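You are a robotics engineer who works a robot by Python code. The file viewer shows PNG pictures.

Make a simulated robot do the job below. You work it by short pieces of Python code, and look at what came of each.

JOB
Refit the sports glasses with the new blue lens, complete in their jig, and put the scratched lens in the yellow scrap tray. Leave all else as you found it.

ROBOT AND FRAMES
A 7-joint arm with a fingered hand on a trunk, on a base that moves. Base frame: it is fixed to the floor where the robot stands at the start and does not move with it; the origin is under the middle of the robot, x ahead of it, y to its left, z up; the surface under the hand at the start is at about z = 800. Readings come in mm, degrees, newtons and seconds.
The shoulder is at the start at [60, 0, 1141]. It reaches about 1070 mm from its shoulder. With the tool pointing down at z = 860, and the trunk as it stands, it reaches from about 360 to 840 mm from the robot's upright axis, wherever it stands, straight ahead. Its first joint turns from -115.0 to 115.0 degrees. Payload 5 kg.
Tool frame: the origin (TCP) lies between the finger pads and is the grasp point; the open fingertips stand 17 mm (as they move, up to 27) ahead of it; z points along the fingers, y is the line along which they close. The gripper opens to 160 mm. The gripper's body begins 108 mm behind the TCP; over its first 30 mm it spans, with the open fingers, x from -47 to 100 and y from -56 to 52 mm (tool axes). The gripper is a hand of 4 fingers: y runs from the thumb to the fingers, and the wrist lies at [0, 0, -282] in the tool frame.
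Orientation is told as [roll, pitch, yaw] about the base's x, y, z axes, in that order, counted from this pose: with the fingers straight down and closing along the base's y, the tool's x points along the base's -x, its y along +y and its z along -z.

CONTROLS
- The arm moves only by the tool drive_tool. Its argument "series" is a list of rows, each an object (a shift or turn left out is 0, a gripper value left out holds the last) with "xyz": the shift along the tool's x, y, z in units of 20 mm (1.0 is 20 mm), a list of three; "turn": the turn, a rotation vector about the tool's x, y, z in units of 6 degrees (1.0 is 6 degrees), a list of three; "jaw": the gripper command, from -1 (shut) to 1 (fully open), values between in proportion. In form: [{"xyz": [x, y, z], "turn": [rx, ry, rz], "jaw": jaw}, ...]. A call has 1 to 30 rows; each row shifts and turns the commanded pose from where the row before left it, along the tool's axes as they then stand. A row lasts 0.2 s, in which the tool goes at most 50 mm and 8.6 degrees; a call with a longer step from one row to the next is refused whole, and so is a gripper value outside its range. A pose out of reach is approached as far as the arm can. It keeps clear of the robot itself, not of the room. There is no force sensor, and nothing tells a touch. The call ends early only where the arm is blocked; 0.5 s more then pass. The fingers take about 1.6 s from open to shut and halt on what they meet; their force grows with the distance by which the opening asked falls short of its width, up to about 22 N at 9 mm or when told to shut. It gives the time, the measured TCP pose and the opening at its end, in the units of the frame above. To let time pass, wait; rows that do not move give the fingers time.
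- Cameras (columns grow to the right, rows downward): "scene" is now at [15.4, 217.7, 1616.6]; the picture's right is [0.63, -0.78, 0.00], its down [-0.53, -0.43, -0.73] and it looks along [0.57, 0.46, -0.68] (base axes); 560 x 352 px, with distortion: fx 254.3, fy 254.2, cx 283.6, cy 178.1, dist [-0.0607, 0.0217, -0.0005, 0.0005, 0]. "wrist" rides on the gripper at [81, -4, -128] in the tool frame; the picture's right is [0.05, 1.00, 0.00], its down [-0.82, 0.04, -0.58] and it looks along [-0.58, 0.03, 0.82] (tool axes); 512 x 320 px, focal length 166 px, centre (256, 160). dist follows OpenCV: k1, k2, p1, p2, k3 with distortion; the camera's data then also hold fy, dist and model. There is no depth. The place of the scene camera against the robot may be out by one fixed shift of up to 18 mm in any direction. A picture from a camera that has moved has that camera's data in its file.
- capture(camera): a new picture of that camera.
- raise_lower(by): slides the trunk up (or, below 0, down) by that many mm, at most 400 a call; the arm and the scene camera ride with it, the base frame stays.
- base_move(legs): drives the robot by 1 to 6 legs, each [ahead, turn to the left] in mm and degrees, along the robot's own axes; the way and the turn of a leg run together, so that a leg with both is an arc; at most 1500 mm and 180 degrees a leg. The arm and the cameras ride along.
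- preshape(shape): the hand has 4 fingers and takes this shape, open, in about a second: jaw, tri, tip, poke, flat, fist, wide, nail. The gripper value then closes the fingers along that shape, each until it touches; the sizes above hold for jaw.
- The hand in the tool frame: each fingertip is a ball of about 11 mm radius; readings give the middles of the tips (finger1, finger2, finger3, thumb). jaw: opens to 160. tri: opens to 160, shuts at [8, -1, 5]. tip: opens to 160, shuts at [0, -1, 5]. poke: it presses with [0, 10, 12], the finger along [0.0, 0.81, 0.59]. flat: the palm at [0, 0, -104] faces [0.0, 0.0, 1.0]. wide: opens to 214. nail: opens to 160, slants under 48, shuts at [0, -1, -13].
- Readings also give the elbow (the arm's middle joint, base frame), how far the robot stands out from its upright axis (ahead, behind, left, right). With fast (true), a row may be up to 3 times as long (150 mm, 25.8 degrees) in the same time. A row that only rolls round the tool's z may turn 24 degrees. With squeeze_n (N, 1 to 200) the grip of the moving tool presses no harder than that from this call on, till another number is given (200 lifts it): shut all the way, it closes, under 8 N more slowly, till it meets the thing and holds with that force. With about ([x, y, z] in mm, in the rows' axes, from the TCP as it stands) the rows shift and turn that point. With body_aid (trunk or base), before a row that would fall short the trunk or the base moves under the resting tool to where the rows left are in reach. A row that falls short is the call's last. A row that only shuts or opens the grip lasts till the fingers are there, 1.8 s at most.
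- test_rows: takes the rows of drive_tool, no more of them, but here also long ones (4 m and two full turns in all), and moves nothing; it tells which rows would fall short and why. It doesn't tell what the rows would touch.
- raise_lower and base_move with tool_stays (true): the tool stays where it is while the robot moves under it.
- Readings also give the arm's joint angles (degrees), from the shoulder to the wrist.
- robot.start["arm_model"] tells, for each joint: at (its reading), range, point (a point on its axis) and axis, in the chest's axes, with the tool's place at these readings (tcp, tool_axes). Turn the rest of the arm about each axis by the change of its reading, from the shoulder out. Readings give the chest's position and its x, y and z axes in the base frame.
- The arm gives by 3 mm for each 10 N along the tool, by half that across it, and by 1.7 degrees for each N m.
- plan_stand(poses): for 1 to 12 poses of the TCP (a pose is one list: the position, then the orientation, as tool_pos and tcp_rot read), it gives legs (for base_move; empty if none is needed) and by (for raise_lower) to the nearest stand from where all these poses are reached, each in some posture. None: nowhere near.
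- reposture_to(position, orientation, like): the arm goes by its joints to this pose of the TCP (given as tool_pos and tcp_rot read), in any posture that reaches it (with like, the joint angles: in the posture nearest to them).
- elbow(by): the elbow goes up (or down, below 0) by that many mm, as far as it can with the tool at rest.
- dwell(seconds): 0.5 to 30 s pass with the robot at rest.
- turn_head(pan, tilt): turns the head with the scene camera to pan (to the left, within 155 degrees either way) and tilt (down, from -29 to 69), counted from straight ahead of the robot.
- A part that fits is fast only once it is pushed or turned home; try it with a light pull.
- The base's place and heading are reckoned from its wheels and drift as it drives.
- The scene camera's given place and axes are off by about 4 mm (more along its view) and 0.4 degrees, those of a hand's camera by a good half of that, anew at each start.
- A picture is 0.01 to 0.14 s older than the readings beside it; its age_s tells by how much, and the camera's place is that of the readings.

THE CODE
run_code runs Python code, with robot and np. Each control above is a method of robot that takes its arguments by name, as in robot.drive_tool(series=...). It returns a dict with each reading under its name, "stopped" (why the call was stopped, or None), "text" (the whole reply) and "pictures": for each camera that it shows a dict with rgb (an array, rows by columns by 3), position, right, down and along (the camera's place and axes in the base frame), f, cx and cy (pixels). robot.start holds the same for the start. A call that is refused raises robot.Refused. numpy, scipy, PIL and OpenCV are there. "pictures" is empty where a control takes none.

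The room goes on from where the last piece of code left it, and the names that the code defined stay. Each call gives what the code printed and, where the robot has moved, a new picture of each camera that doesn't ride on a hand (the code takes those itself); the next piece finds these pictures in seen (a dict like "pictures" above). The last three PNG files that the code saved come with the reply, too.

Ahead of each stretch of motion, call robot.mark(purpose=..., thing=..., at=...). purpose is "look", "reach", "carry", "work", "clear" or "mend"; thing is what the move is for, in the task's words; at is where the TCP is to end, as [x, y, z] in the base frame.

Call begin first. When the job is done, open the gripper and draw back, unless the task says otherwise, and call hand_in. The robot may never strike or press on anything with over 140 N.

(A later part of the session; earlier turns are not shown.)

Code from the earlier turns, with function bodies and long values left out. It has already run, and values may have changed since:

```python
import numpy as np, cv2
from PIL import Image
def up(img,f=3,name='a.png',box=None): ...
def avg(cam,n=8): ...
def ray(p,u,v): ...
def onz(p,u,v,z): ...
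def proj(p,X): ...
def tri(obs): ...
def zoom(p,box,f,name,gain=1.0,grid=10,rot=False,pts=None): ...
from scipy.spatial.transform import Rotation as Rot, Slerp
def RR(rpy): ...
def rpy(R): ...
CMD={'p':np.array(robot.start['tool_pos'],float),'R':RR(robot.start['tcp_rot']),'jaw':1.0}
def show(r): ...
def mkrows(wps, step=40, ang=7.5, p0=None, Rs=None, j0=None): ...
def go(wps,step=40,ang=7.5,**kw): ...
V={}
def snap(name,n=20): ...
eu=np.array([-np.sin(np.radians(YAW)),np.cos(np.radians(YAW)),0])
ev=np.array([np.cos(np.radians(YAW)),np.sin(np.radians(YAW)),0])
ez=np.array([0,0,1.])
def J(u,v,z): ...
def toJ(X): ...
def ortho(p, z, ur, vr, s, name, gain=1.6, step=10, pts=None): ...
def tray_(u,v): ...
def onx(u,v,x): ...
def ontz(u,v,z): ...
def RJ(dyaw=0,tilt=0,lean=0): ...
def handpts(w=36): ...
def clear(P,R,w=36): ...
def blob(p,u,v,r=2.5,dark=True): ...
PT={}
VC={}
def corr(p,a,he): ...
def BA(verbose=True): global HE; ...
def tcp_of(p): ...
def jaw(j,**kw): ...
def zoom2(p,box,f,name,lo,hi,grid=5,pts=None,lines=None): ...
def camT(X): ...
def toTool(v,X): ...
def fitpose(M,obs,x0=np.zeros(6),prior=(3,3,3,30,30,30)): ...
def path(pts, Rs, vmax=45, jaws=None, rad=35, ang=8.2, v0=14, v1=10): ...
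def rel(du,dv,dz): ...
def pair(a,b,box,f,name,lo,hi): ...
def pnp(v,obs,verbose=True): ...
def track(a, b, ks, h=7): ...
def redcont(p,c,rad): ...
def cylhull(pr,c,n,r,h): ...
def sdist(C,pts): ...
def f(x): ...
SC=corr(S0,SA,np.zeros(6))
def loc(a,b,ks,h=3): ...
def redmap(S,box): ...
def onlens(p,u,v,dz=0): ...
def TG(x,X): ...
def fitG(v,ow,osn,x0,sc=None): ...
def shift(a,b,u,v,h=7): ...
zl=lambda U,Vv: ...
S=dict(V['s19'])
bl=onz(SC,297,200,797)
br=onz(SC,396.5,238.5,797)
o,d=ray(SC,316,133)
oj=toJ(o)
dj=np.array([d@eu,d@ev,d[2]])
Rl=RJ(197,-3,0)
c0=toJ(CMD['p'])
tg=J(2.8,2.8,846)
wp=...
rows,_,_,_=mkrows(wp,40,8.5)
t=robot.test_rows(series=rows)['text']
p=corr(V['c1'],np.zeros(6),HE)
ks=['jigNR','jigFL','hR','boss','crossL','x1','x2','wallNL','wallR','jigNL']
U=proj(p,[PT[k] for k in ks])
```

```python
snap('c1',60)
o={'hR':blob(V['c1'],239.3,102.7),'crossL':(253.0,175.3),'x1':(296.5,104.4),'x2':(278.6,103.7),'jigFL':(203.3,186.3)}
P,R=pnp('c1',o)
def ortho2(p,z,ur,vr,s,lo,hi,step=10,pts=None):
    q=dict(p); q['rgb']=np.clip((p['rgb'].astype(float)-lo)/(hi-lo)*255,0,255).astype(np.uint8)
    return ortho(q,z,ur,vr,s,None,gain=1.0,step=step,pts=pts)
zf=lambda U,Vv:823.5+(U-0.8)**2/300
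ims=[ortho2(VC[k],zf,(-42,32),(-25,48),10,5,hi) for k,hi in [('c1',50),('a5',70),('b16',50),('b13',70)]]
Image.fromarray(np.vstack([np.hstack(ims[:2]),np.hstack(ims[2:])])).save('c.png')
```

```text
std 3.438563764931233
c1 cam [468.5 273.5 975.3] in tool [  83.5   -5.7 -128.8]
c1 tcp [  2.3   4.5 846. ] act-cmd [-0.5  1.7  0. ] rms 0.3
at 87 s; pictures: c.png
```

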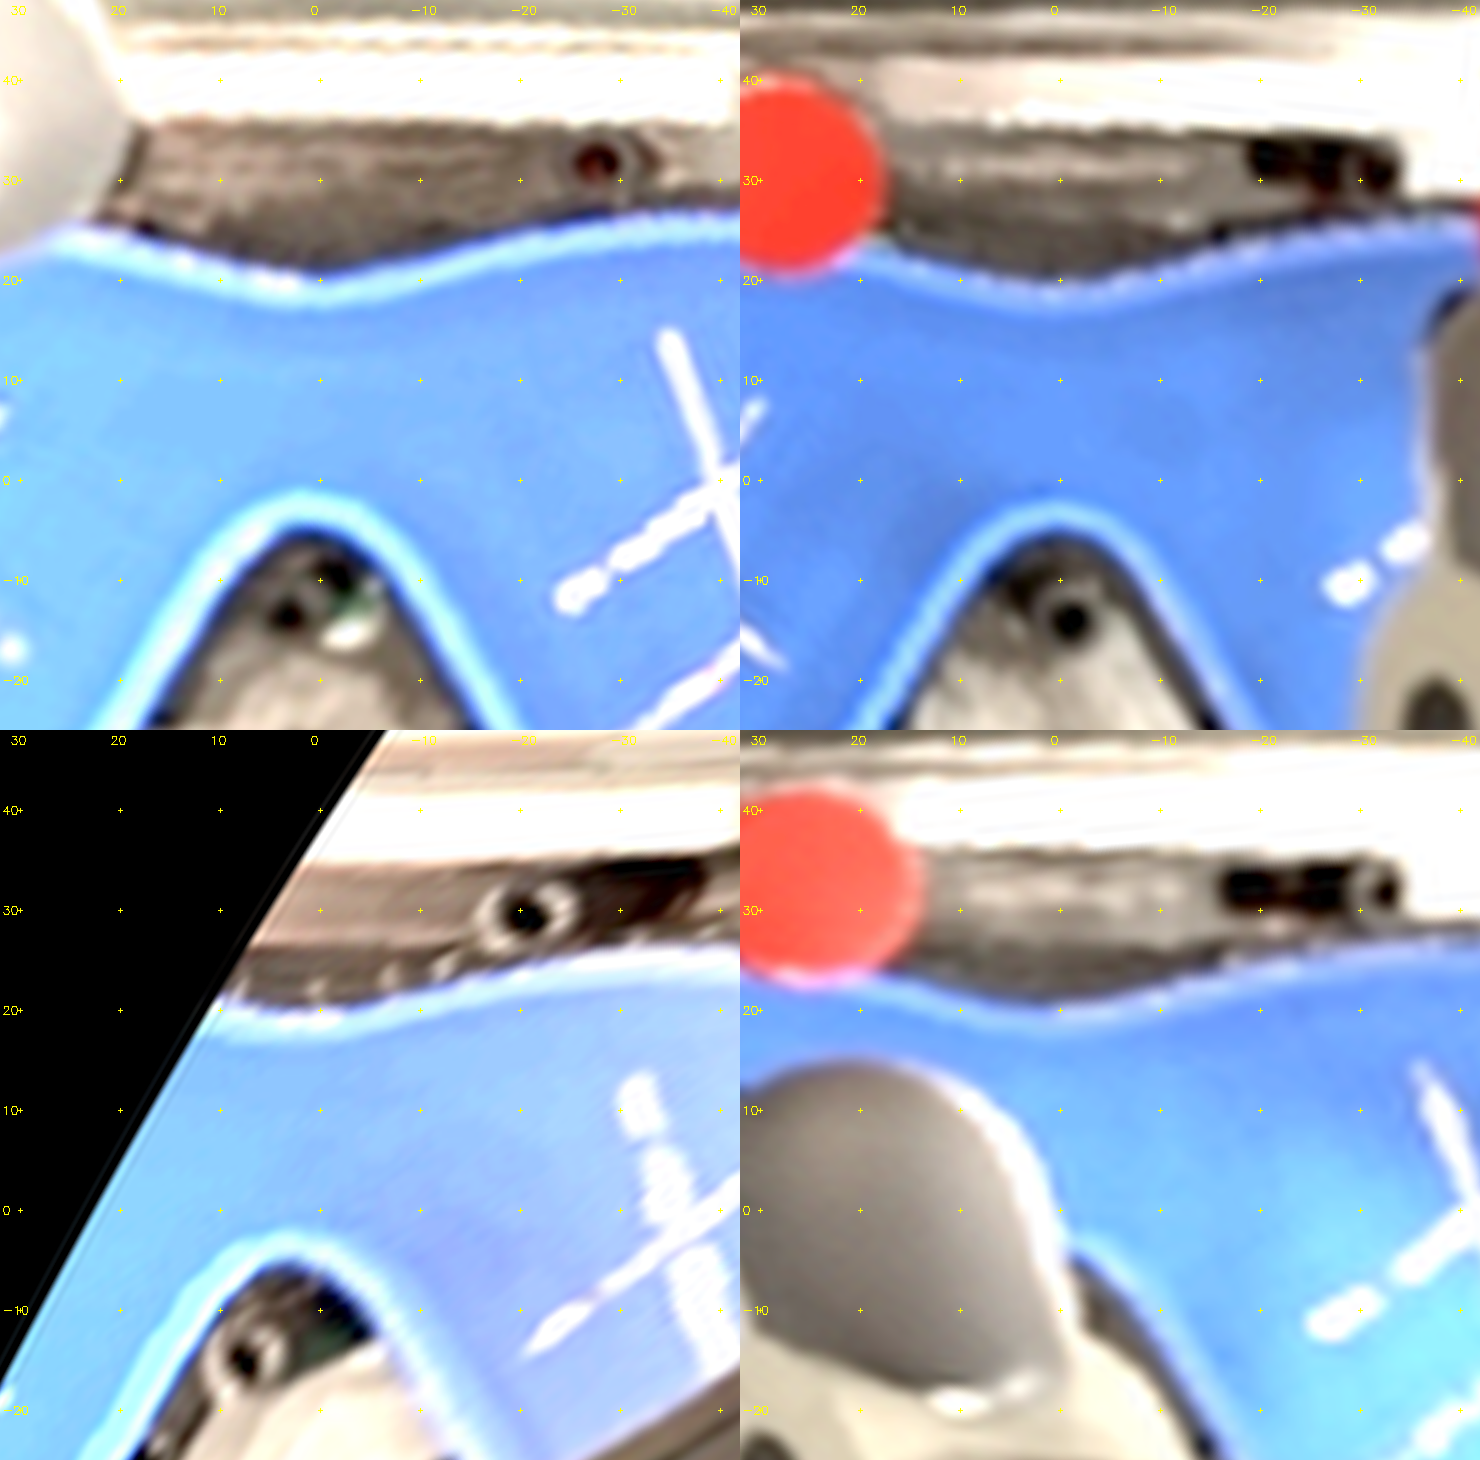

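```python
go([(J(2.8,0.4,832),None,None,8),(J(2.8,0.4,823.3),None,None,4.5)])
snap('c2',30)
for k in ['crossL','x1','x2']: pass
P,R=loc('c1','c2',['hR','crossL','x1','x2','jigFL','wallR','wallNL'],4)
def tipsJ(v):
    P,R=tcp_of(VC[v]); t=V[v]['tips']
    print(' finger',toJ(P+R@t[1]).round(1),'thumb',toJ(P+R@t[3]).round(1),'nails',toJ(P+R@(t[1]+[0,-9,11.8])).round(1),toJ(P+R@(t[3]+[0,9.5,14])).round(1))
tipsJ('c2')
zoom2(V['c2'],(195,110,345,220),9,'c.png',0,120,grid=10)
```

```text
t 88.5 pos [427.8, 346.2, 825.9] rot [-3.0, 0.1, 119.2] w 38.4 stop None | cmd [426.9 345.9 823.3] [ -3.   0. 119.]
  tips [[30.0, 125.2, -15.4], [0.5, 29.3, -11.0], [-29.9, 124.6, -15.5], [0.1, -32.1, -13.9]] q [-67.1, 40.2, -28.0, 113.7, 24.6, 36.0, 157.8] chest [0.4, -0.2, 1140.9]
std 3.122446732482291
c2 cam [465.  275.2 953.4] in tool [  80.3   -4.5 -127.3]
['hR', 'x1', 'jigFL', 'wallR', 'wallNL']
c2 tcp [  3.8   2.4 824.9] act-cmd [1.  2.  1.6] rms 0.24
 finger [ -5.4 -26.  834.4] thumb [ 12.9  32.4 840.5] nails [ -2.6 -16.8 823.1] [ 10.3  24.  826. ]
at 89 s; pictures: scene, c.png
```

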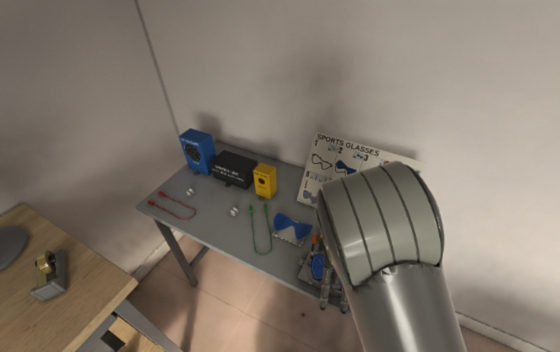

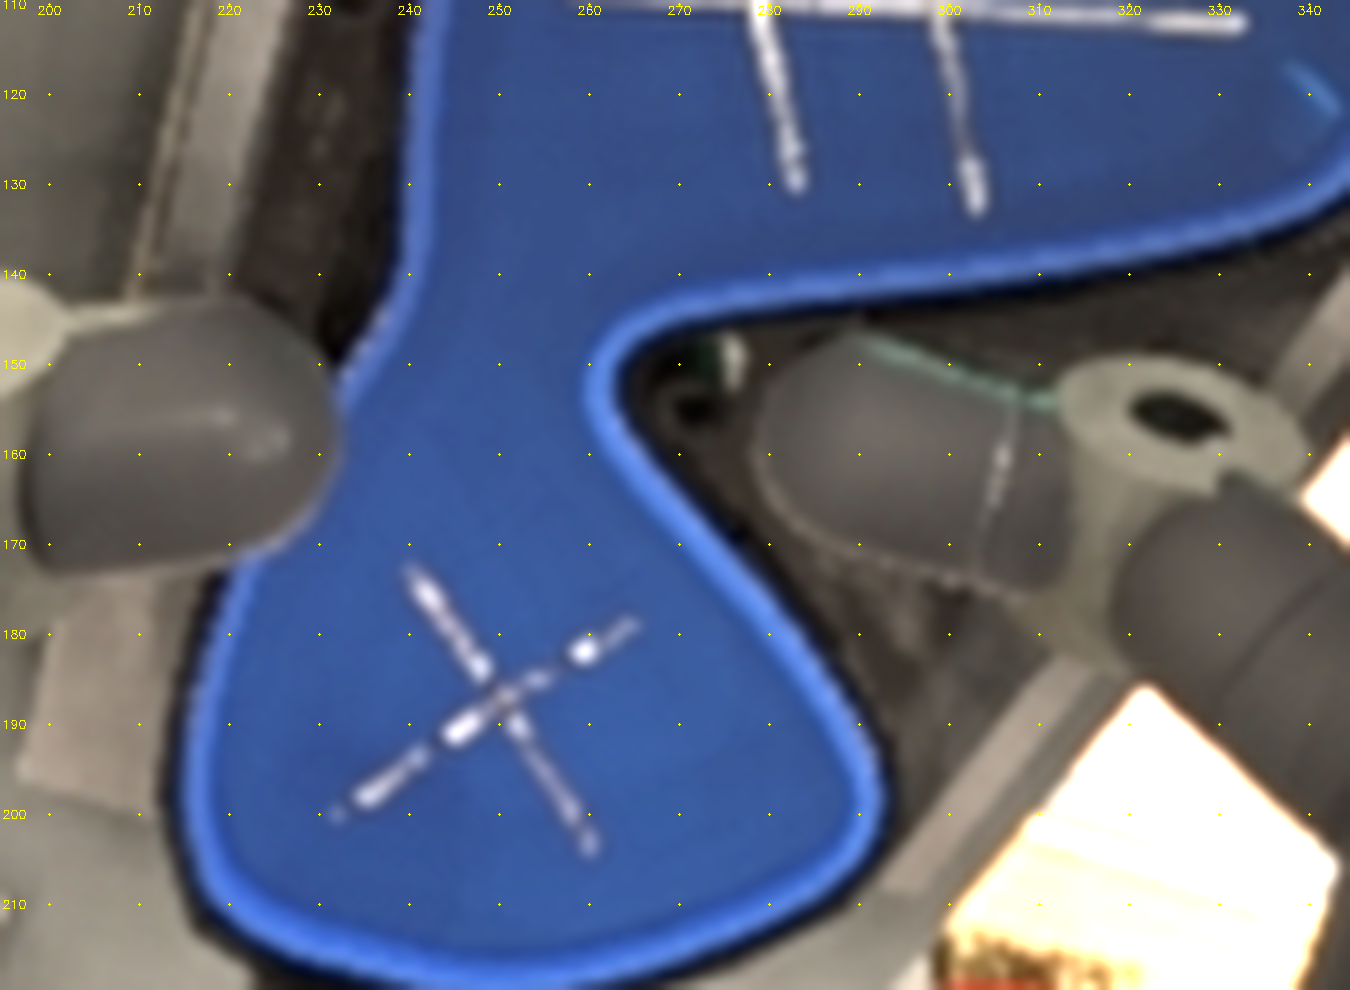

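```python
go([(rel(-0.5,0,-3.8),None,None,2)])
snap('c3',30)
P,R=loc('c1','c3',['hR','crossL','x1','x2','jigFL','wallR','wallNL'],4)
tipsJ('c3')
pair('c2','c3',(200,120,320,200),6.5,'c.png',0,120)
```

```text
t 89.1 pos [428.4, 347.4, 823.0] rot [-3.4, 0.1, 119.1] w 38.5 stop None | cmd [427.  345.4 819.5] [ -3.   0. 119.]
  tips [[30.0, 125.2, -15.4], [0.5, 29.3, -11.0], [-29.9, 124.6, -15.5], [-0.2, -31.9, -15.6]] q [-67.0, 40.2, -27.7, 113.9, 25.1, 35.2, 157.7] chest [0.1, -0.4, 1141.0]
std 3.062760525928101
c3 cam [465.1 276.4 950.8] in tool [  80.1   -5.1 -127.6]
['hR', 'x1', 'x2', 'jigFL', 'wallR', 'wallNL']
c3 tcp [  4.1   3.  823.8] act-cmd [1.8 2.6 4.3] rms 0.25
 finger [ -5.  -25.4 833.1] thumb [ 13.3  32.6 841.2] nails [ -2.2 -16.2 821.8] [ 10.8  24.3 826.7]
at 89 s; pictures: scene, c.png
```

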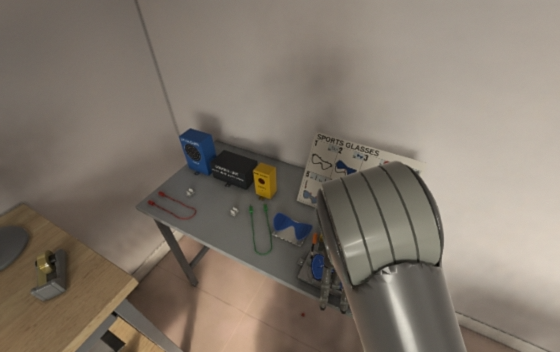

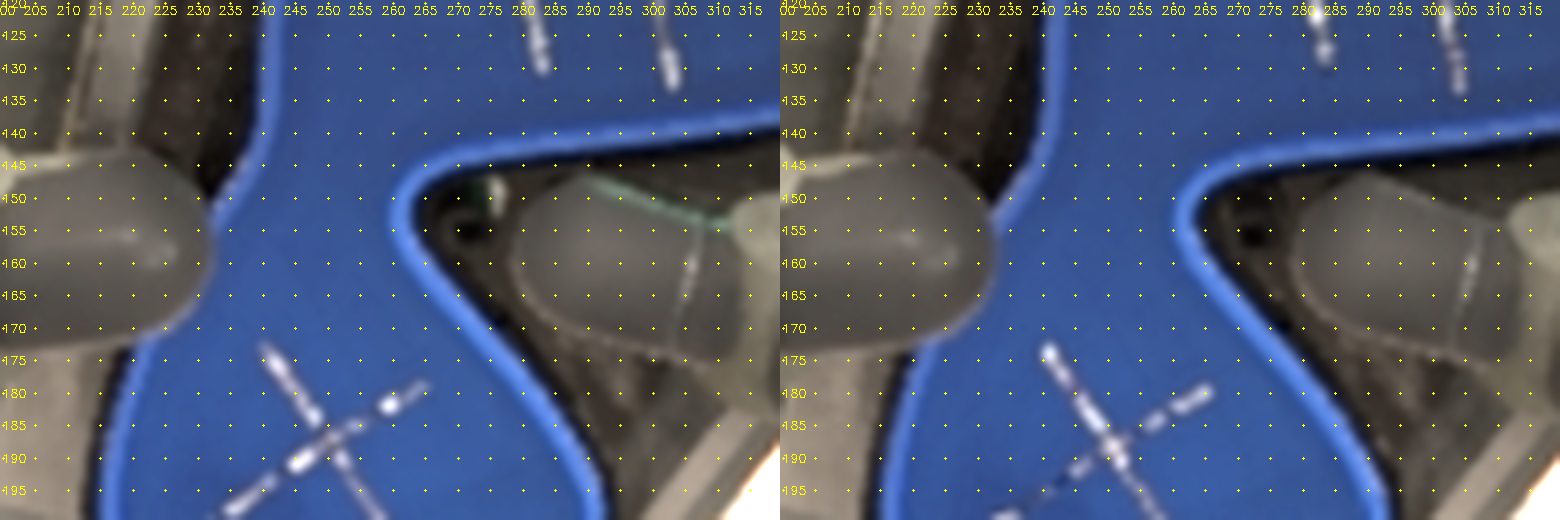

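```python
jaw(-1,squeeze_n=9)
snap('c4',30)
P,R=loc('c1','c4',['hR','jigFL','wallR','wallNL'],4)
tipsJ('c4')
o=track('c1','c4',['crossL','x1','x2'],4)
for k in o: print(k,(np.array(o[k])-proj(VC['c4'],PT[k])[0]).round(2))
pair('c3','c4',(200,120,320,200),6.5,'c.png',0,120)
```

```text
t 90.0 pos [428.4, 347.8, 822.5] rot [-3.4, 0.0, 119.0] w 31.5 stop None | cmd [427.  345.4 819.5] [ -3.   0. 119.]
  tips [[30.0, 125.2, -15.4], [-0.1, 27.0, -11.1], [-29.9, 124.6, -15.5], [0.6, -25.7, -15.1]] q [-66.9, 40.2, -27.6, 113.9, 25.2, 35.2, 157.7] chest [0.3, -0.2, 1140.8]
std 3.2131905685081703
c4 cam [466.1 275.1 950.5] in tool [  81.9   -5.3 -127.9]
['hR', 'jigFL', 'wallR', 'wallNL']
c4 tcp [  4.7   2.3 822.4] act-cmd [2.4 1.9 2.9] rms 0.17
 finger [ -3.2 -24.1 832. ] thumb [ 11.3  26.3 839. ] nails [ -0.4 -14.8 820.7] [  8.8  17.9 824.5]
crossL [-0.14  0.04]
x1 [-0.57 -0.14]
at 90 s; pictures: scene, c.png
```

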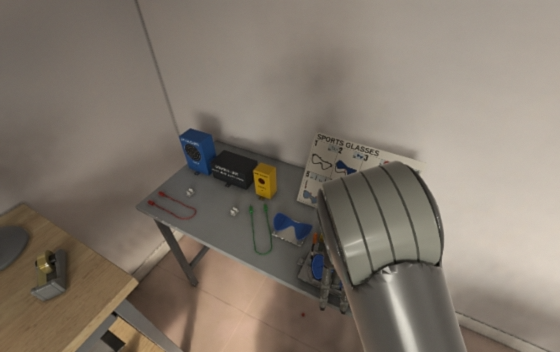

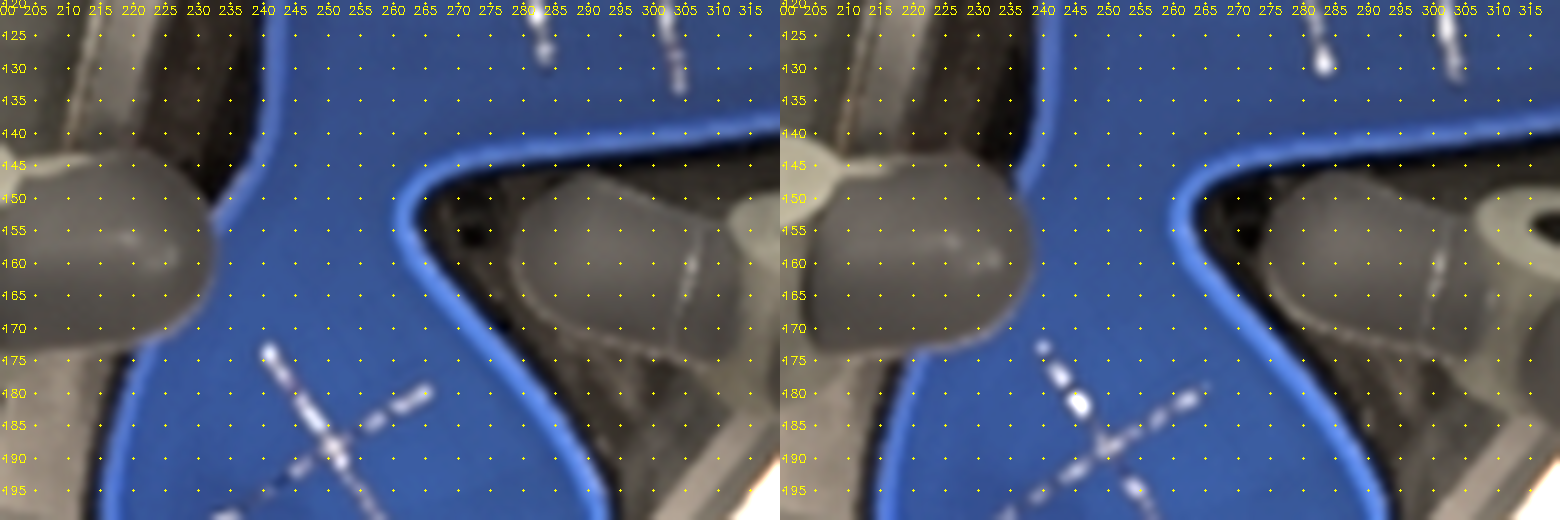

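```python
robot.mark(purpose="work",thing="scratched lens",at=[float(x) for x in rel(0,0,8)])
go([(rel(0.5,0.5,7.5),None,None,2)])
snap('c5',30)
P,R=loc('c1','c5',['jigFL','wallR','wallNL','hR'],4)
tipsJ('c5')
o=track('c1','c5',['crossL','x1','x2','hR'],4)
for k in o: print(k,(np.array(o[k])-proj(VC['c5'],PT[k])[0]).round(2))
pair('c4','c5',(200,30,360,225),4.8,'c.png',0,120)
```

```text
t 91.3 pos [426.2, 347.3, 826.5] rot [-2.8, 0.1, 119.1] w 22.4 stop None | cmd [427.4 346.  827. ] [ -3.   0. 119.]
  tips [[29.8, 108.7, -3.7], [0.1, 21.2, -11.7], [-30.6, 108.9, -3.8], [0.5, -18.7, -15.8]] q [-67.4, 39.9, -28.2, 113.9, 24.4, 36.4, 157.8] chest [0.2, -0.1, 1140.8]
std 3.4699982813041217
c5 cam [463.2 274.7 955. ] in tool [  81.7   -3.3 -128.3]
['jigFL', 'wallR', 'wallNL', 'hR']
c5 tcp [  3.7  -0.4 827. ] act-cmd [ 0.9 -1.3  0. ] rms 0.39
 finger [ -2.7 -21.1 837.7] thumb [  8.4  17.  843.6] nails [  0.1 -12.  826.4] [  5.8   8.5 829.2]
x1 [-0.09  0.31]
hR [-0.76  0.29]
at 94 s; pictures: scene, c.png
```

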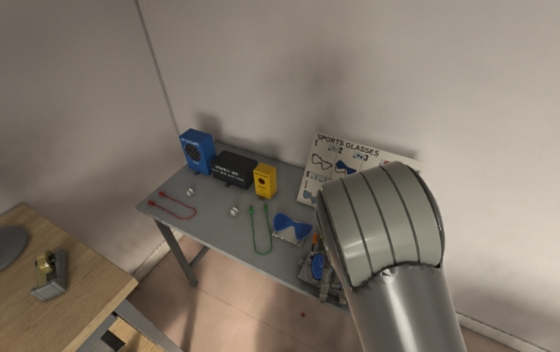

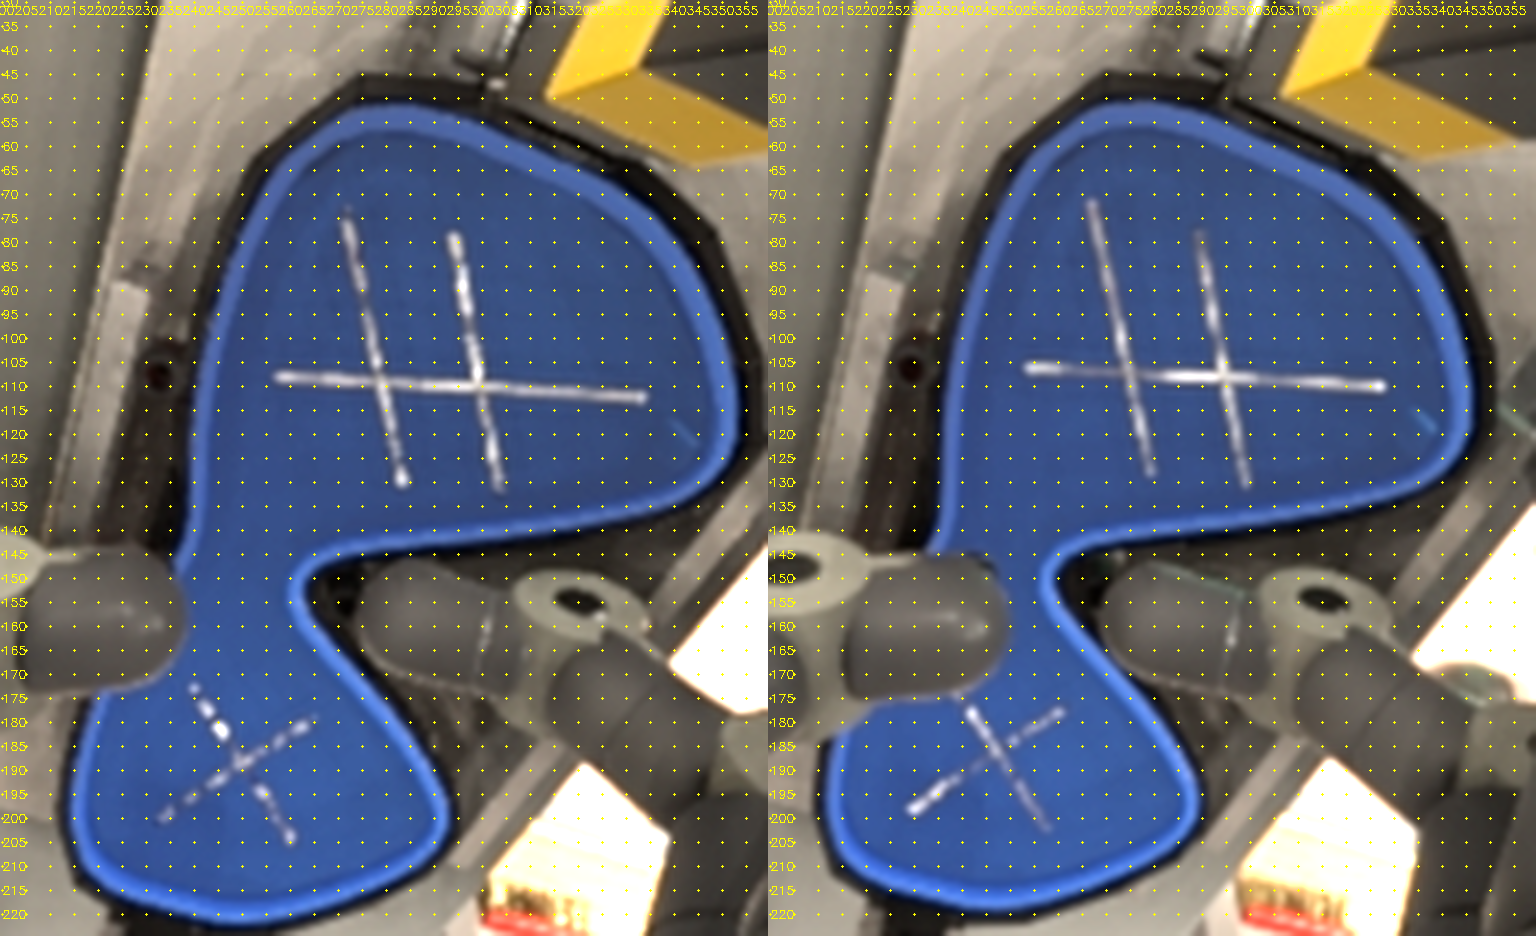

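```python
robot.mark(purpose="mend",thing="scratched lens",at=[float(x) for x in J(3,0.3,822)])
jaw(-0.49)
go([(J(1.8,-1.8,819.0),None,None,3)])
snap('c6',20)
P,R=loc('c1','c6',['jigFL','wallR','wallNL','hR','x1','crossL'],4)
tipsJ('c6')
pair('c3','c6',(200,120,320,200),6.5,'c.png',0,120)
```

```text
t 95.5 pos [427.7, 347.2, 828.5] rot [-2.9, 0.1, 119.2] w 40.8 stop None | cmd [427.4 346.  827. ] [ -3.   0. 119.]
  tips [[30.6, 122.9, -13.0], [0.4, 30.8, -12.1], [-29.7, 123.1, -12.5], [0.0, -34.4, -13.7]] q [-67.4, 39.9, -28.3, 113.6, 24.3, 36.5, 157.8] chest [0.6, 0.0, 1140.8]
t 96.4 pos [426.3, 347.6, 822.4] rot [-3.5, 0.0, 119.1] w 41.6 stop None | cmd [425.  344.5 819. ] [ -3.   0. 119.]
  tips [[30.1, 121.9, -13.0], [0.4, 30.8, -12.1], [-29.8, 125.5, -15.2], [0.6, -32.6, -14.9]] q [-67.1, 40.1, -27.7, 114.2, 25.4, 34.9, 157.6] chest [0.1, -0.5, 1141.0]
std 2.8525935380074134
c6 cam [463.1 275.2 950.3] in tool [  81.2   -4.8 -127.8]
['jigFL', 'wallR', 'wallNL', 'hR', 'x1']
c6 tcp [  3.9   1.1 822.9] act-cmd [2.1 2.9 3.9] rms 0.16
 finger [ -5.7 -28.9 833.1] thumb [ 12.6  31.5 839.8] nails [ -2.9 -19.6 821.9] [ 10.   23.3 825.2]
at 96 s; pictures: scene, c.png
```

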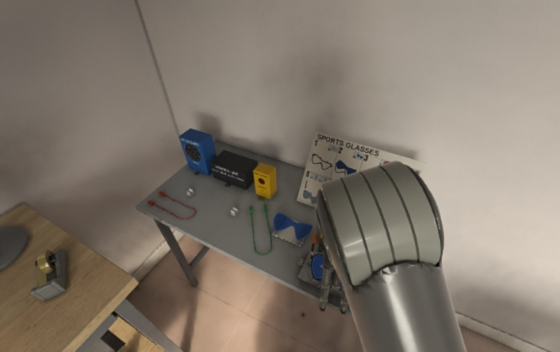

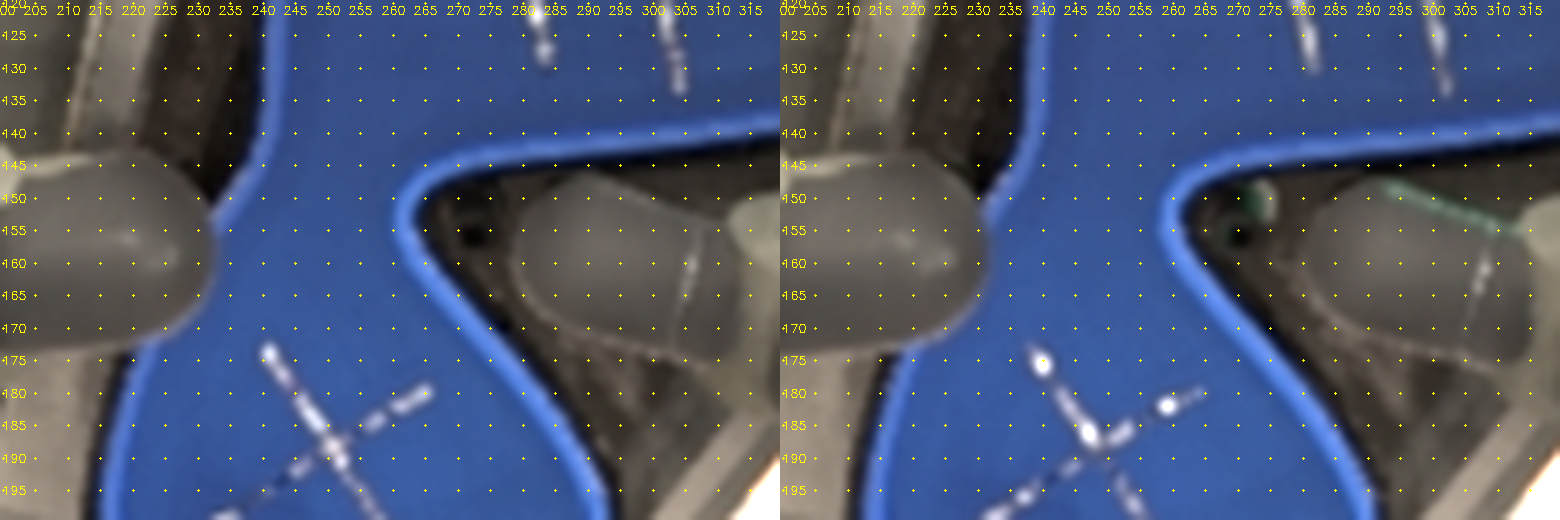

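```python
r=robot.drive_tool(series=mkrows([(rel(-0.4,-1.2,0),None,-0.56)])[0]+[{'jaw':-1}],squeeze_n=12); CMD['p']=rel(-0.4,-1.2,0); CMD['jaw']=-1; show(r)
snap('c7',30)
P,R=loc('c1','c7',['jigFL','wallR','wallNL','hR'],4)
tipsJ('c7')
o=track('c1','c7',['crossL','x1','x2'],4)
for k in o: print(k,(np.array(o[k])-proj(VC['c7'],PT[k])[0]).round(2))
pair('c4','c7',(200,120,320,200),6.5,'c.png',0,120)
```

```text
t 97.3 pos [423.4, 344.7, 821.5] rot [-3.2, 0.1, 119.1] w 28.7 stop None | cmd [423.9 343.8 819. ] [ -3.   0. 119.]
  tips [[29.9, 110.9, -3.7], [-0.5, 21.6, -15.5], [-29.3, 112.4, -5.9], [-0.1, -24.2, -17.0]] q [-67.0, 40.2, -27.5, 114.6, 25.6, 34.8, 157.5] chest [0.2, -0.4, 1140.8]
std 4.515939205965202
c7 cam [459.4 271.8 948.3] in tool [  81.4   -3.1 -126.7]
['jigFL', 'wallR', 'hR']
c7 tcp [  2.5  -3.  820.4] act-cmd [ 1.1 -0.   1.4] rms 0.25
 finger [ -3.6 -24.6 834.7] thumb [  9.4  19.2 838.6] nails [ -0.8 -15.4 823.4] [  6.8  10.8 824.1]
x1 [-0.25  0.06]
at 100 s; pictures: scene, c.png
```

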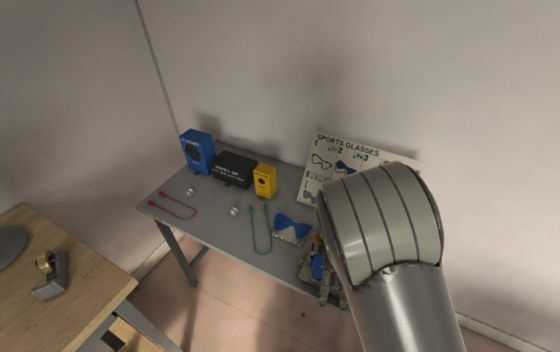

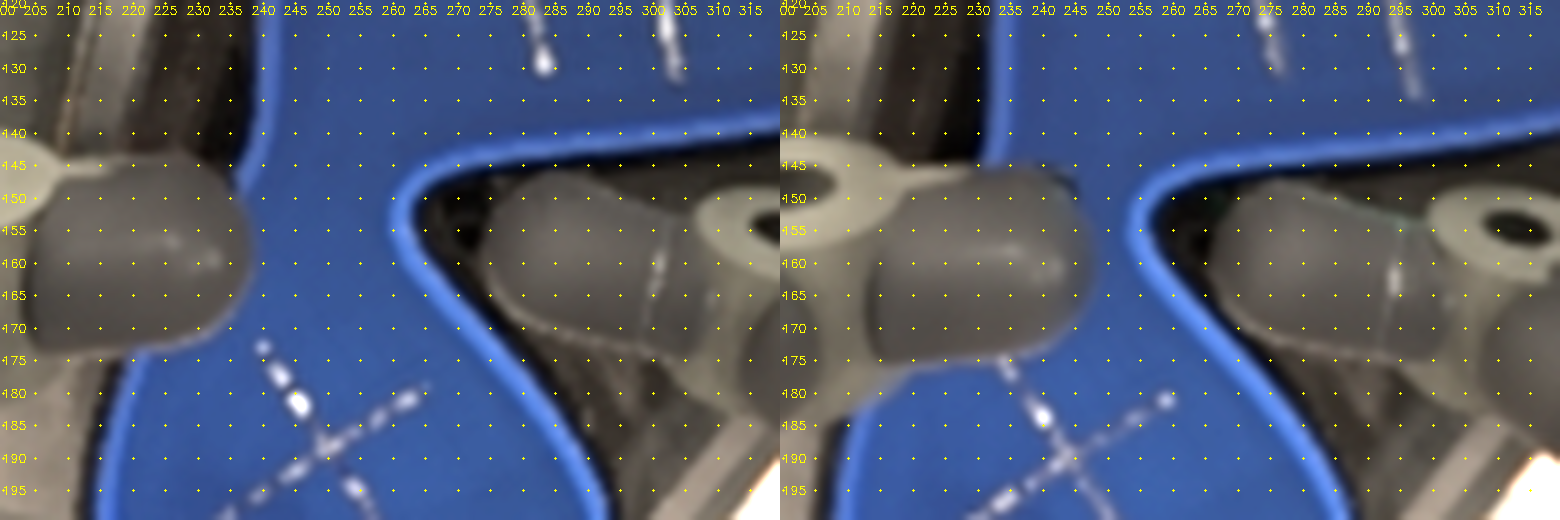

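```python
MJ=np.array([eu,ev,ez])   # base -> jig directions
def lobe_pose(A,B,lam):
    # A: thumb-side contact, B: finger-side contact (base frame); lam: body leans toward -v
    y=(B-A)/np.linalg.norm(B-A); z=-ez-(-ez@y)*y; z/=np.linalg.norm(z); x=np.cross(y,z)
    R=np.stack([x,y,z],1)
    s=1 if (R@Rot.from_rotvec([0,np.radians(lam),0]).as_matrix())[:,2]@ev>R[:,2]@ev else -1
    return R@Rot.from_rotvec([0,s*np.radians(lam),0]).as_matrix()
zb=lambda u:823.8+(u-0.8)**2/300
A=J(-20.4,-31,zb(-20.4)); B=J(-66,-35,zb(-66))
Rf=lobe_pose(A,B,9)
print(rpy(Rf).round(1),(MJ@Rf).round(2))
# nail corners (+x side) in the tool frame, mid-point
cm=np.array([5.6,-1.2,-1.2])
Pf=(A+B)/2-Rf@cm
print('TCP',toJ(Pf).round(1),clear(Pf,Rf,49))
pre=Pf-Rf[:,2]*14
c0=CMD['p'].copy()
wp=path([c0+ez*35+(-6)*ev*0,J(-30,-42,868),pre],[(0.22,CMD['R']),(0.85,Rf)],rad=20,jaws=[(0.1,-0.6),(0.5,-0.39),(1,-0.39)])
for w in wp:
    c=clear(w[0],w[1],49); k=min(c,key=lambda k:c[k][0]); print(toJ(w[0]).round(0),k,c[k][0],'low',min(v[1] for v in c.values()))
rows,_,_,_=mkrows(wp,40,8.5); print(robot.test_rows(series=rows)['text'][:300])
```

```text
[  16.5    8.6 -170.5] [[-0.04 -0.96 -0.29]
 [ 0.99 -0.08  0.13]
 [ 0.15  0.28 -0.95]]
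TCP [-44.5 -38.5 830.3] {'thumb': (30.4, 819.2), 'f2': (23.3, 840.5), 'f1': (4.1, 869.7), 'f3': (63.0, 860.7), 'cam': (56.3, 948.4), 'rod': (64.6, 968.1), 'body': (24.0, 914.1)}
[  1.  -3. 833.] cam 0.8 low 827.5
[ -0.  -5. 848.] cam 12.3 low 844.4
[ -3.  -9. 853.] body 14.2 low 852.4
[ -7. -13. 857.] body 12.0 low 856.2
[-11. -18. 860.] body 12.5 low 857.2
[-15. -24. 861.] thumb 11.3 low 857.6
[-20. -29. 863.] thumb 1.7 low 857.7
[-24. -34. 864.] thumb 2.1 low 857.0
[-29. -39. 863.] f1 12.2 low 854.1
[-34. -41. 858.] f1 6.9 low 847.6
[-40. -40. 844.] f1 5.6 low 832.4
every row is in reach
fingertips at the last pose, as now bent (base frame): [[438.0, 203.0, 877.0], [396.0, 282.0, 863.0], [379.0, 194.0, 868.0], [391.0, 318.0, 855.0]]
at 102 s; pictures: scene
```

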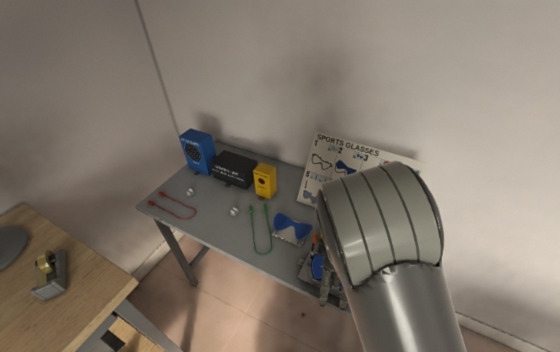

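```python
Rf=lobe_pose(A,B,10.5)
Pf=(A+B)/2-Rf@cm
print('TCP',toJ(Pf).round(1),clear(Pf,Rf,49))
pre=Pf+ez*15
Rm=RJ(235,2,0)
wp=path([J(0,2,850),J(-30,-22,866),J(-42,-40,864),pre],[(0.15,CMD['R']),(0.55,Rm),(0.88,Rf)],rad=20,jaws=[(0.1,-0.6),(0.5,-0.5),(0.8,-0.39),(1,-0.39)])
for w in wp:
    c=clear(w[0],w[1],80*(w[2]+1)); k=min(c,key=lambda k:c[k][0]); print(toJ(w[0]).round(0),k,c[k][0],'low',min(v[1] for v in c.values()))
rows,_,_,_=mkrows(wp,40,8.5); print(robot.test_rows(series=rows)['text'][:30])
```

```text
TCP [-44.5 -38.4 830.2] {'thumb': (31.5, 818.9), 'f2': (23.5, 840.3), 'f1': (6.1, 870.3), 'f3': (64.6, 859.8), 'cam': (56.2, 949.4), 'rod': (64.9, 969.4), 'body': (26.0, 912.7)}
[  1.  -1. 833.] cam 2.6 low 827.4
[ -1.  -0. 843.] cam 16.0 low 839.9
[ -5.  -3. 850.] body 14.5 low 849.0
[-11.  -7. 855.] body 8.9 low 855.9
[-17. -12. 859.] f1 2.2 low 858.9
[-23. -17. 862.] f1 -2.2 low 861.0
[-29. -22. 864.] f1 -0.3 low 861.2
[-33. -28. 865.] f1 2.4 low 860.2
[-38. -34. 864.] f1 5.7 low 857.2
[-42. -38. 861.] f1 7.5 low 850.7
[-45. -38. 845.] f1 6.1 low 834.0
every row is in reach
fingerti
at 104 s; pictures: scene
```

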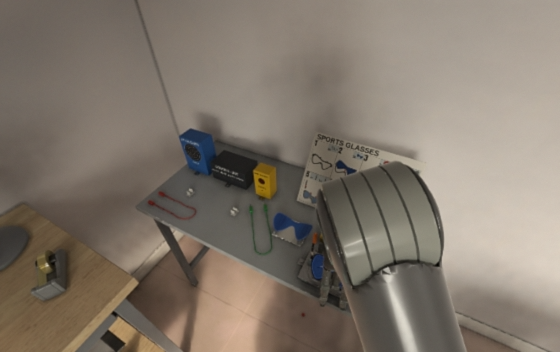

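```python
from scipy.optimize import minimize
HP={w:np.vstack(list(handpts(w).values())) for w in (36,42,49)}
def minclear(P,R,w):
    a=HP[w]; X=toJ(P+a[:,:3]@R.T)
    return min((np.sqrt((X[:,0]-tu)**2+(X[:,1]+2)**2+np.maximum(X[:,2]-982,0)**2)-7-a[:,3]).min() for tu in(81,-82))
N=12
sl=Slerp([0,1],Rot.from_matrix([CMD['R'],Rf]))
fr=np.array([0,0.05,0.15,0.26,0.37,0.48,0.59,0.70,0.81,0.92,1,1])
zs=np.array([832,846,856,861,864,865,865,864,862,858,852,845.2])
ws=[36,36,36,36,36,36,36,42,42,49,49,49]
p0=toJ(CMD['p'])[:2]; p1=toJ(pre)[:2]
x0=np.array([p0+(p1-p0)*f for f in fr]); x0[0]=[1.5,0]; x0[1]=[1,1]
Rs_=[sl(f).as_matrix() for f in fr]
def cost(x):
    X=np.vstack([x0[:2],x.reshape(-1,2),x0[-2:]])
    c=sum(max(0,11-minclear(J(X[i,0],X[i,1],zs[i]),Rs_[i],ws[i]))**2 for i in range(2,N-2))
    return c+0.15*(np.diff(X,2,axis=0)**2).sum()
s=minimize(cost,x0[2:-2].ravel(),method='Powell',options={'maxiter':12})
X=np.vstack([x0[:2],s.x.reshape(-1,2),x0[-2:]])
jw={36:-0.58,42:-0.48,49:-0.39}
wp=[(J(X[i,0],X[i,1],zs[i]),Rs_[i],jw[ws[i]],50) for i in range(N)]
for i in range(N): print(X[i].round(0),zs[i],round(minclear(wp[i][0],Rs_[i],ws[i]),1))
CMD_j=CMD['jaw']; rows,_,_,_=mkrows(wp,40,8.5); print(len(rows),robot.test_rows(series=rows)['text'][:30])
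```

```text
[2. 0.] 832.0 3.5
[1. 1.] 846.0 11.1
[-2. -1.] 856.0 17.8
[-6. -6.] 861.0 15.0
[-12. -12.] 864.0 15.4
[-19. -18.] 865.0 18.7
[-26. -25.] 865.0 17.0
[-32. -31.] 864.0 13.8
[-38. -36.] 862.0 14.0
[-42. -38.] 858.0 10.5
[-45. -38.] 852.0 6.1
[-45. -38.] 845.2 6.1
12 every row is in reach
fingerti
at 107 s; pictures: scene
```

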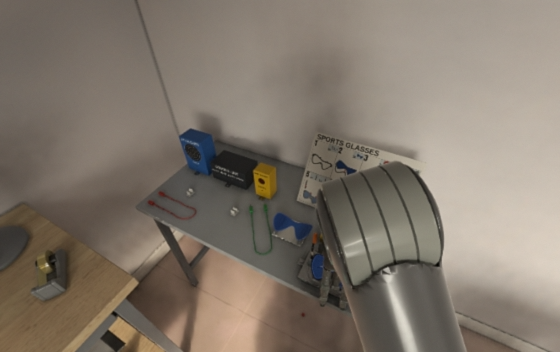

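```python
robot.mark(purpose="mend",thing="scratched lens",at=[float(x) for x in Pf])
jaw(-0.58)
go(wp,ang=8.5)
snap('d1',30)
p=corr(V['d1'],np.zeros(6),HE)
ks=['jigNR','jigFL','jigFR','hR','boss','crossL','x1','x2','wallNL','wallR','jigNL','sockL','sockA']
U=proj(p,[PT[k] for k in ks]); print(dict(zip(ks,U.round(1).tolist())))
zoom2(V['d1'],(130,10,400,230),5,'c.png',0,140,grid=20,pts=U)
Image.fromarray(cv2.resize(V['d1']['rgb'],None,fx=2.5,fy=2.5,interpolation=cv2.INTER_LANCZOS4)).save('w.png')
```

```text
t 107.8 pos [425.9, 345.5, 823.0] rot [-3.2, 0.0, 119.1] w 35.1 stop None | cmd [423.9 343.8 819. ] [ -3.   0. 119.]
  tips [[30.3, 123.6, -15.5], [0.3, 28.3, -11.6], [-30.6, 126.0, -15.0], [0.2, -30.1, -14.5]] q [-67.0, 40.1, -27.6, 114.4, 25.4, 35.1, 157.5] chest [0.1, -0.4, 1140.9]
t 110.7 pos [399.4, 294.3, 846.9] rot [16.6, 10.3, -169.9] w 48.8 stop None | cmd [398.8 291.6 845.2] [  16.6   10.1 -170. ]
  tips [[29.5, 124.9, -16.0], [-0.2, 34.3, -11.1], [-30.6, 126.0, -15.0], [0.0, -36.8, -12.3]] q [-78.8, 37.0, -30.2, 120.0, -11.9, 36.1, 127.7] chest [0.4, -0.1, 1140.8]
std 3.897452284737945
d1 cam [449.1 343.9 980.4] in tool [  80.6   -3.9 -127.5]
{'jigNR': [294.7, 155.6], 'jigFL': [20.8, 43.7], 'jigFR': [302.9, 48.5], 'hR': [232.5, 65.7], 'boss': [201.9, 123.4], 'crossL': [144.9, 122.9], 'x1': [254.7, 122.0], 'x2': [247.5, 106.6], 'wallNL': [146.8, 183.5], 'wallR': [240.0, 57.5], 'jigNL': [100.5, 185.6], 'sockL': [370.4, 93.2], 'sockA': [379.4, 121.6]}
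at 111 s; pictures: scene, c.png, w.png
```

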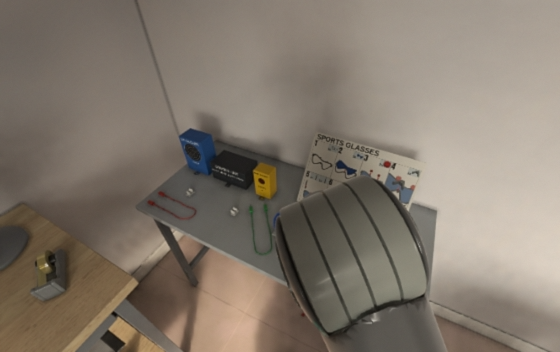

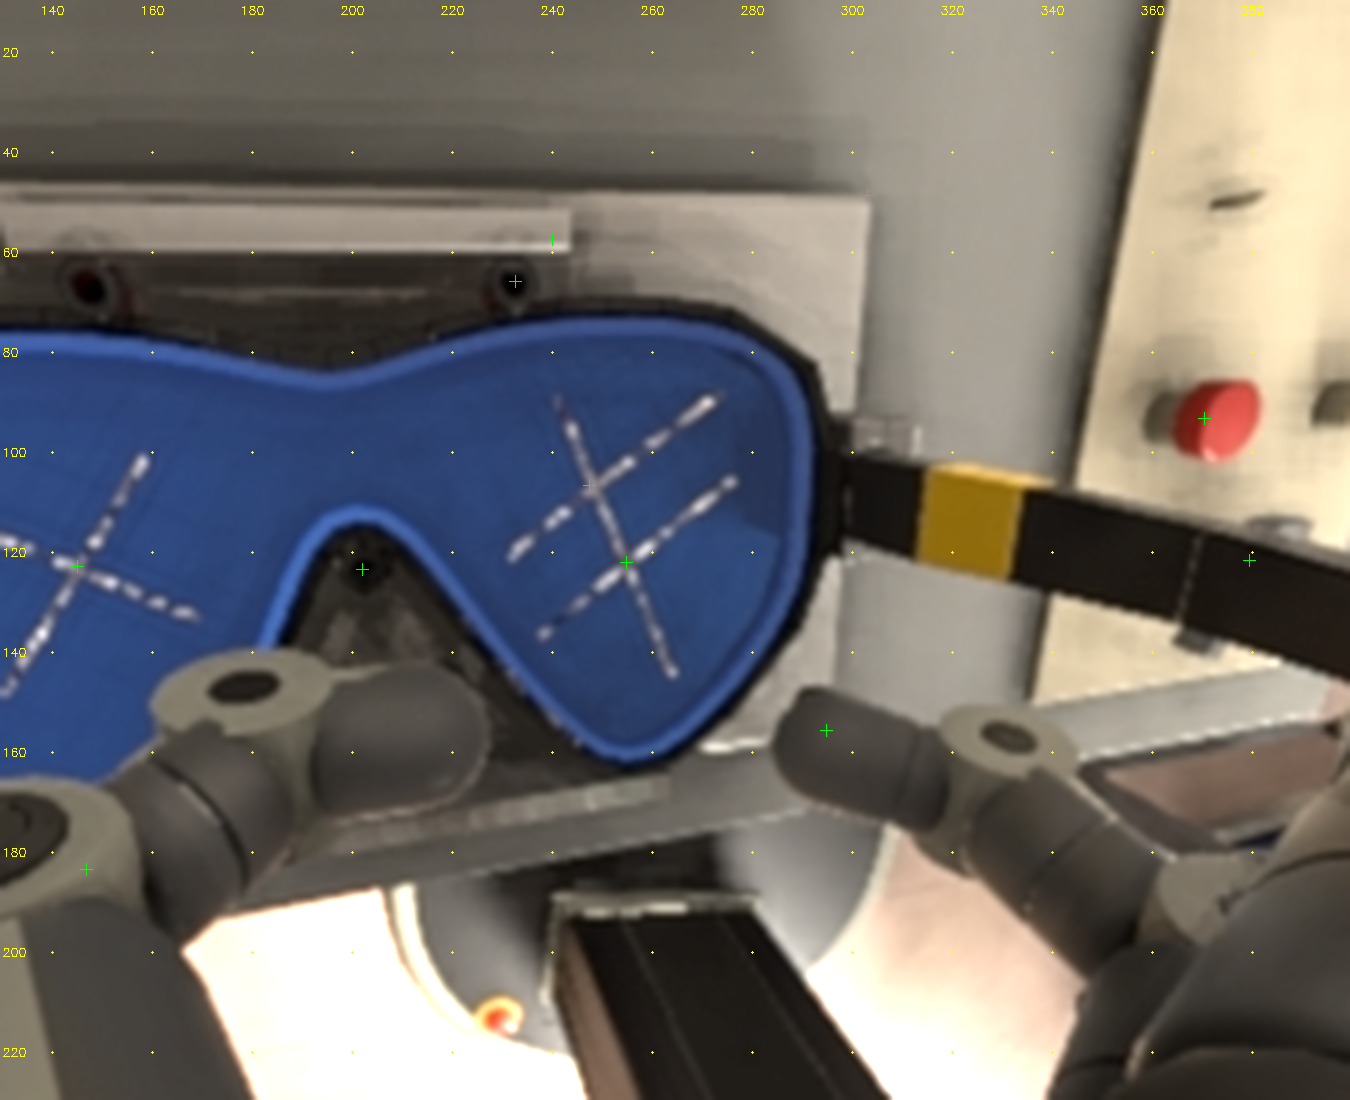

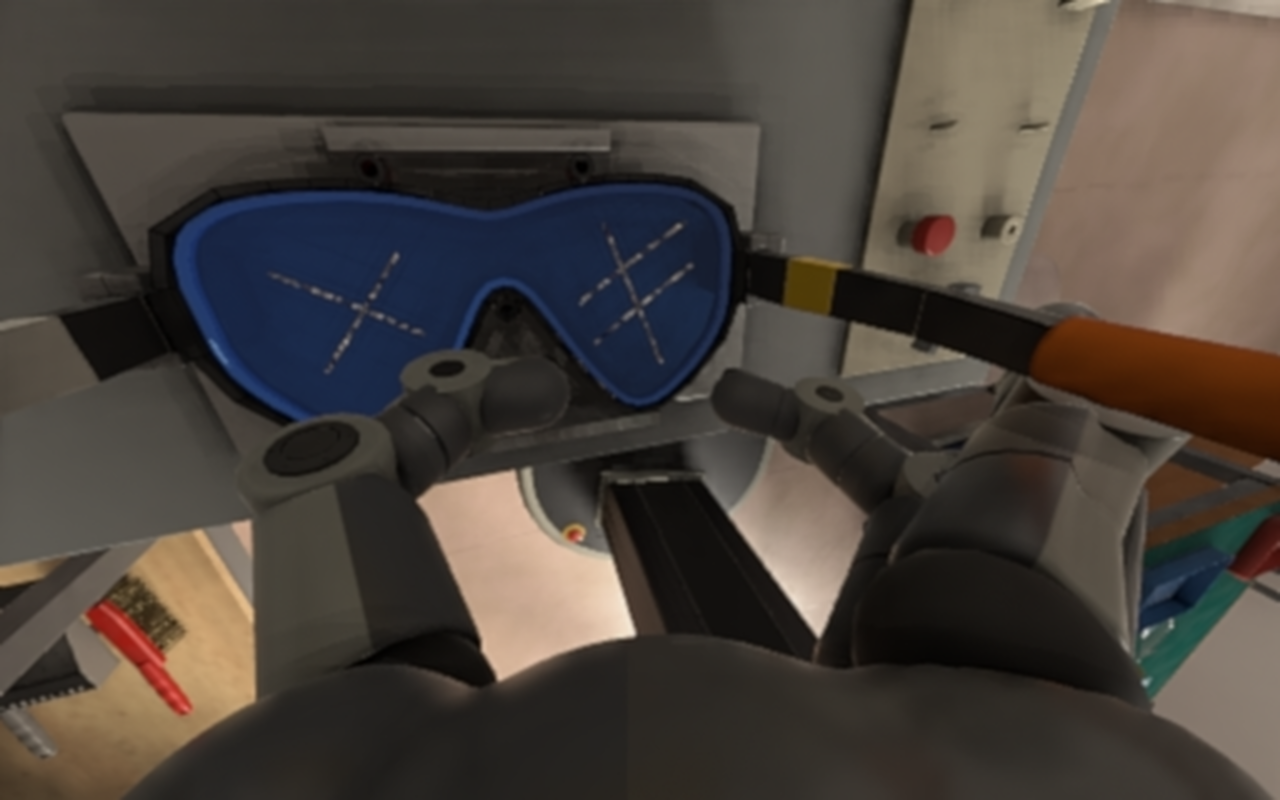

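```python
Image.fromarray(np.hstack([zoom2(V[k],(270,90,390,200),6.5,None,0,200,grid=10) for k in ['b18','b19']])).save('c.png')
zoom2(V['d1'],(320,0,512,180),7,'w.png',0,180,grid=20)
s=avg('scene',8); V['sd1']=s
Image.fromarray(cv2.resize(s['rgb'],None,fx=2.5,fy=2.5,interpolation=cv2.INTER_LANCZOS4)).save('s.png')
```

```text
std 0.7119898974333101
at 111 s; pictures: c.png, w.png, s.png
```

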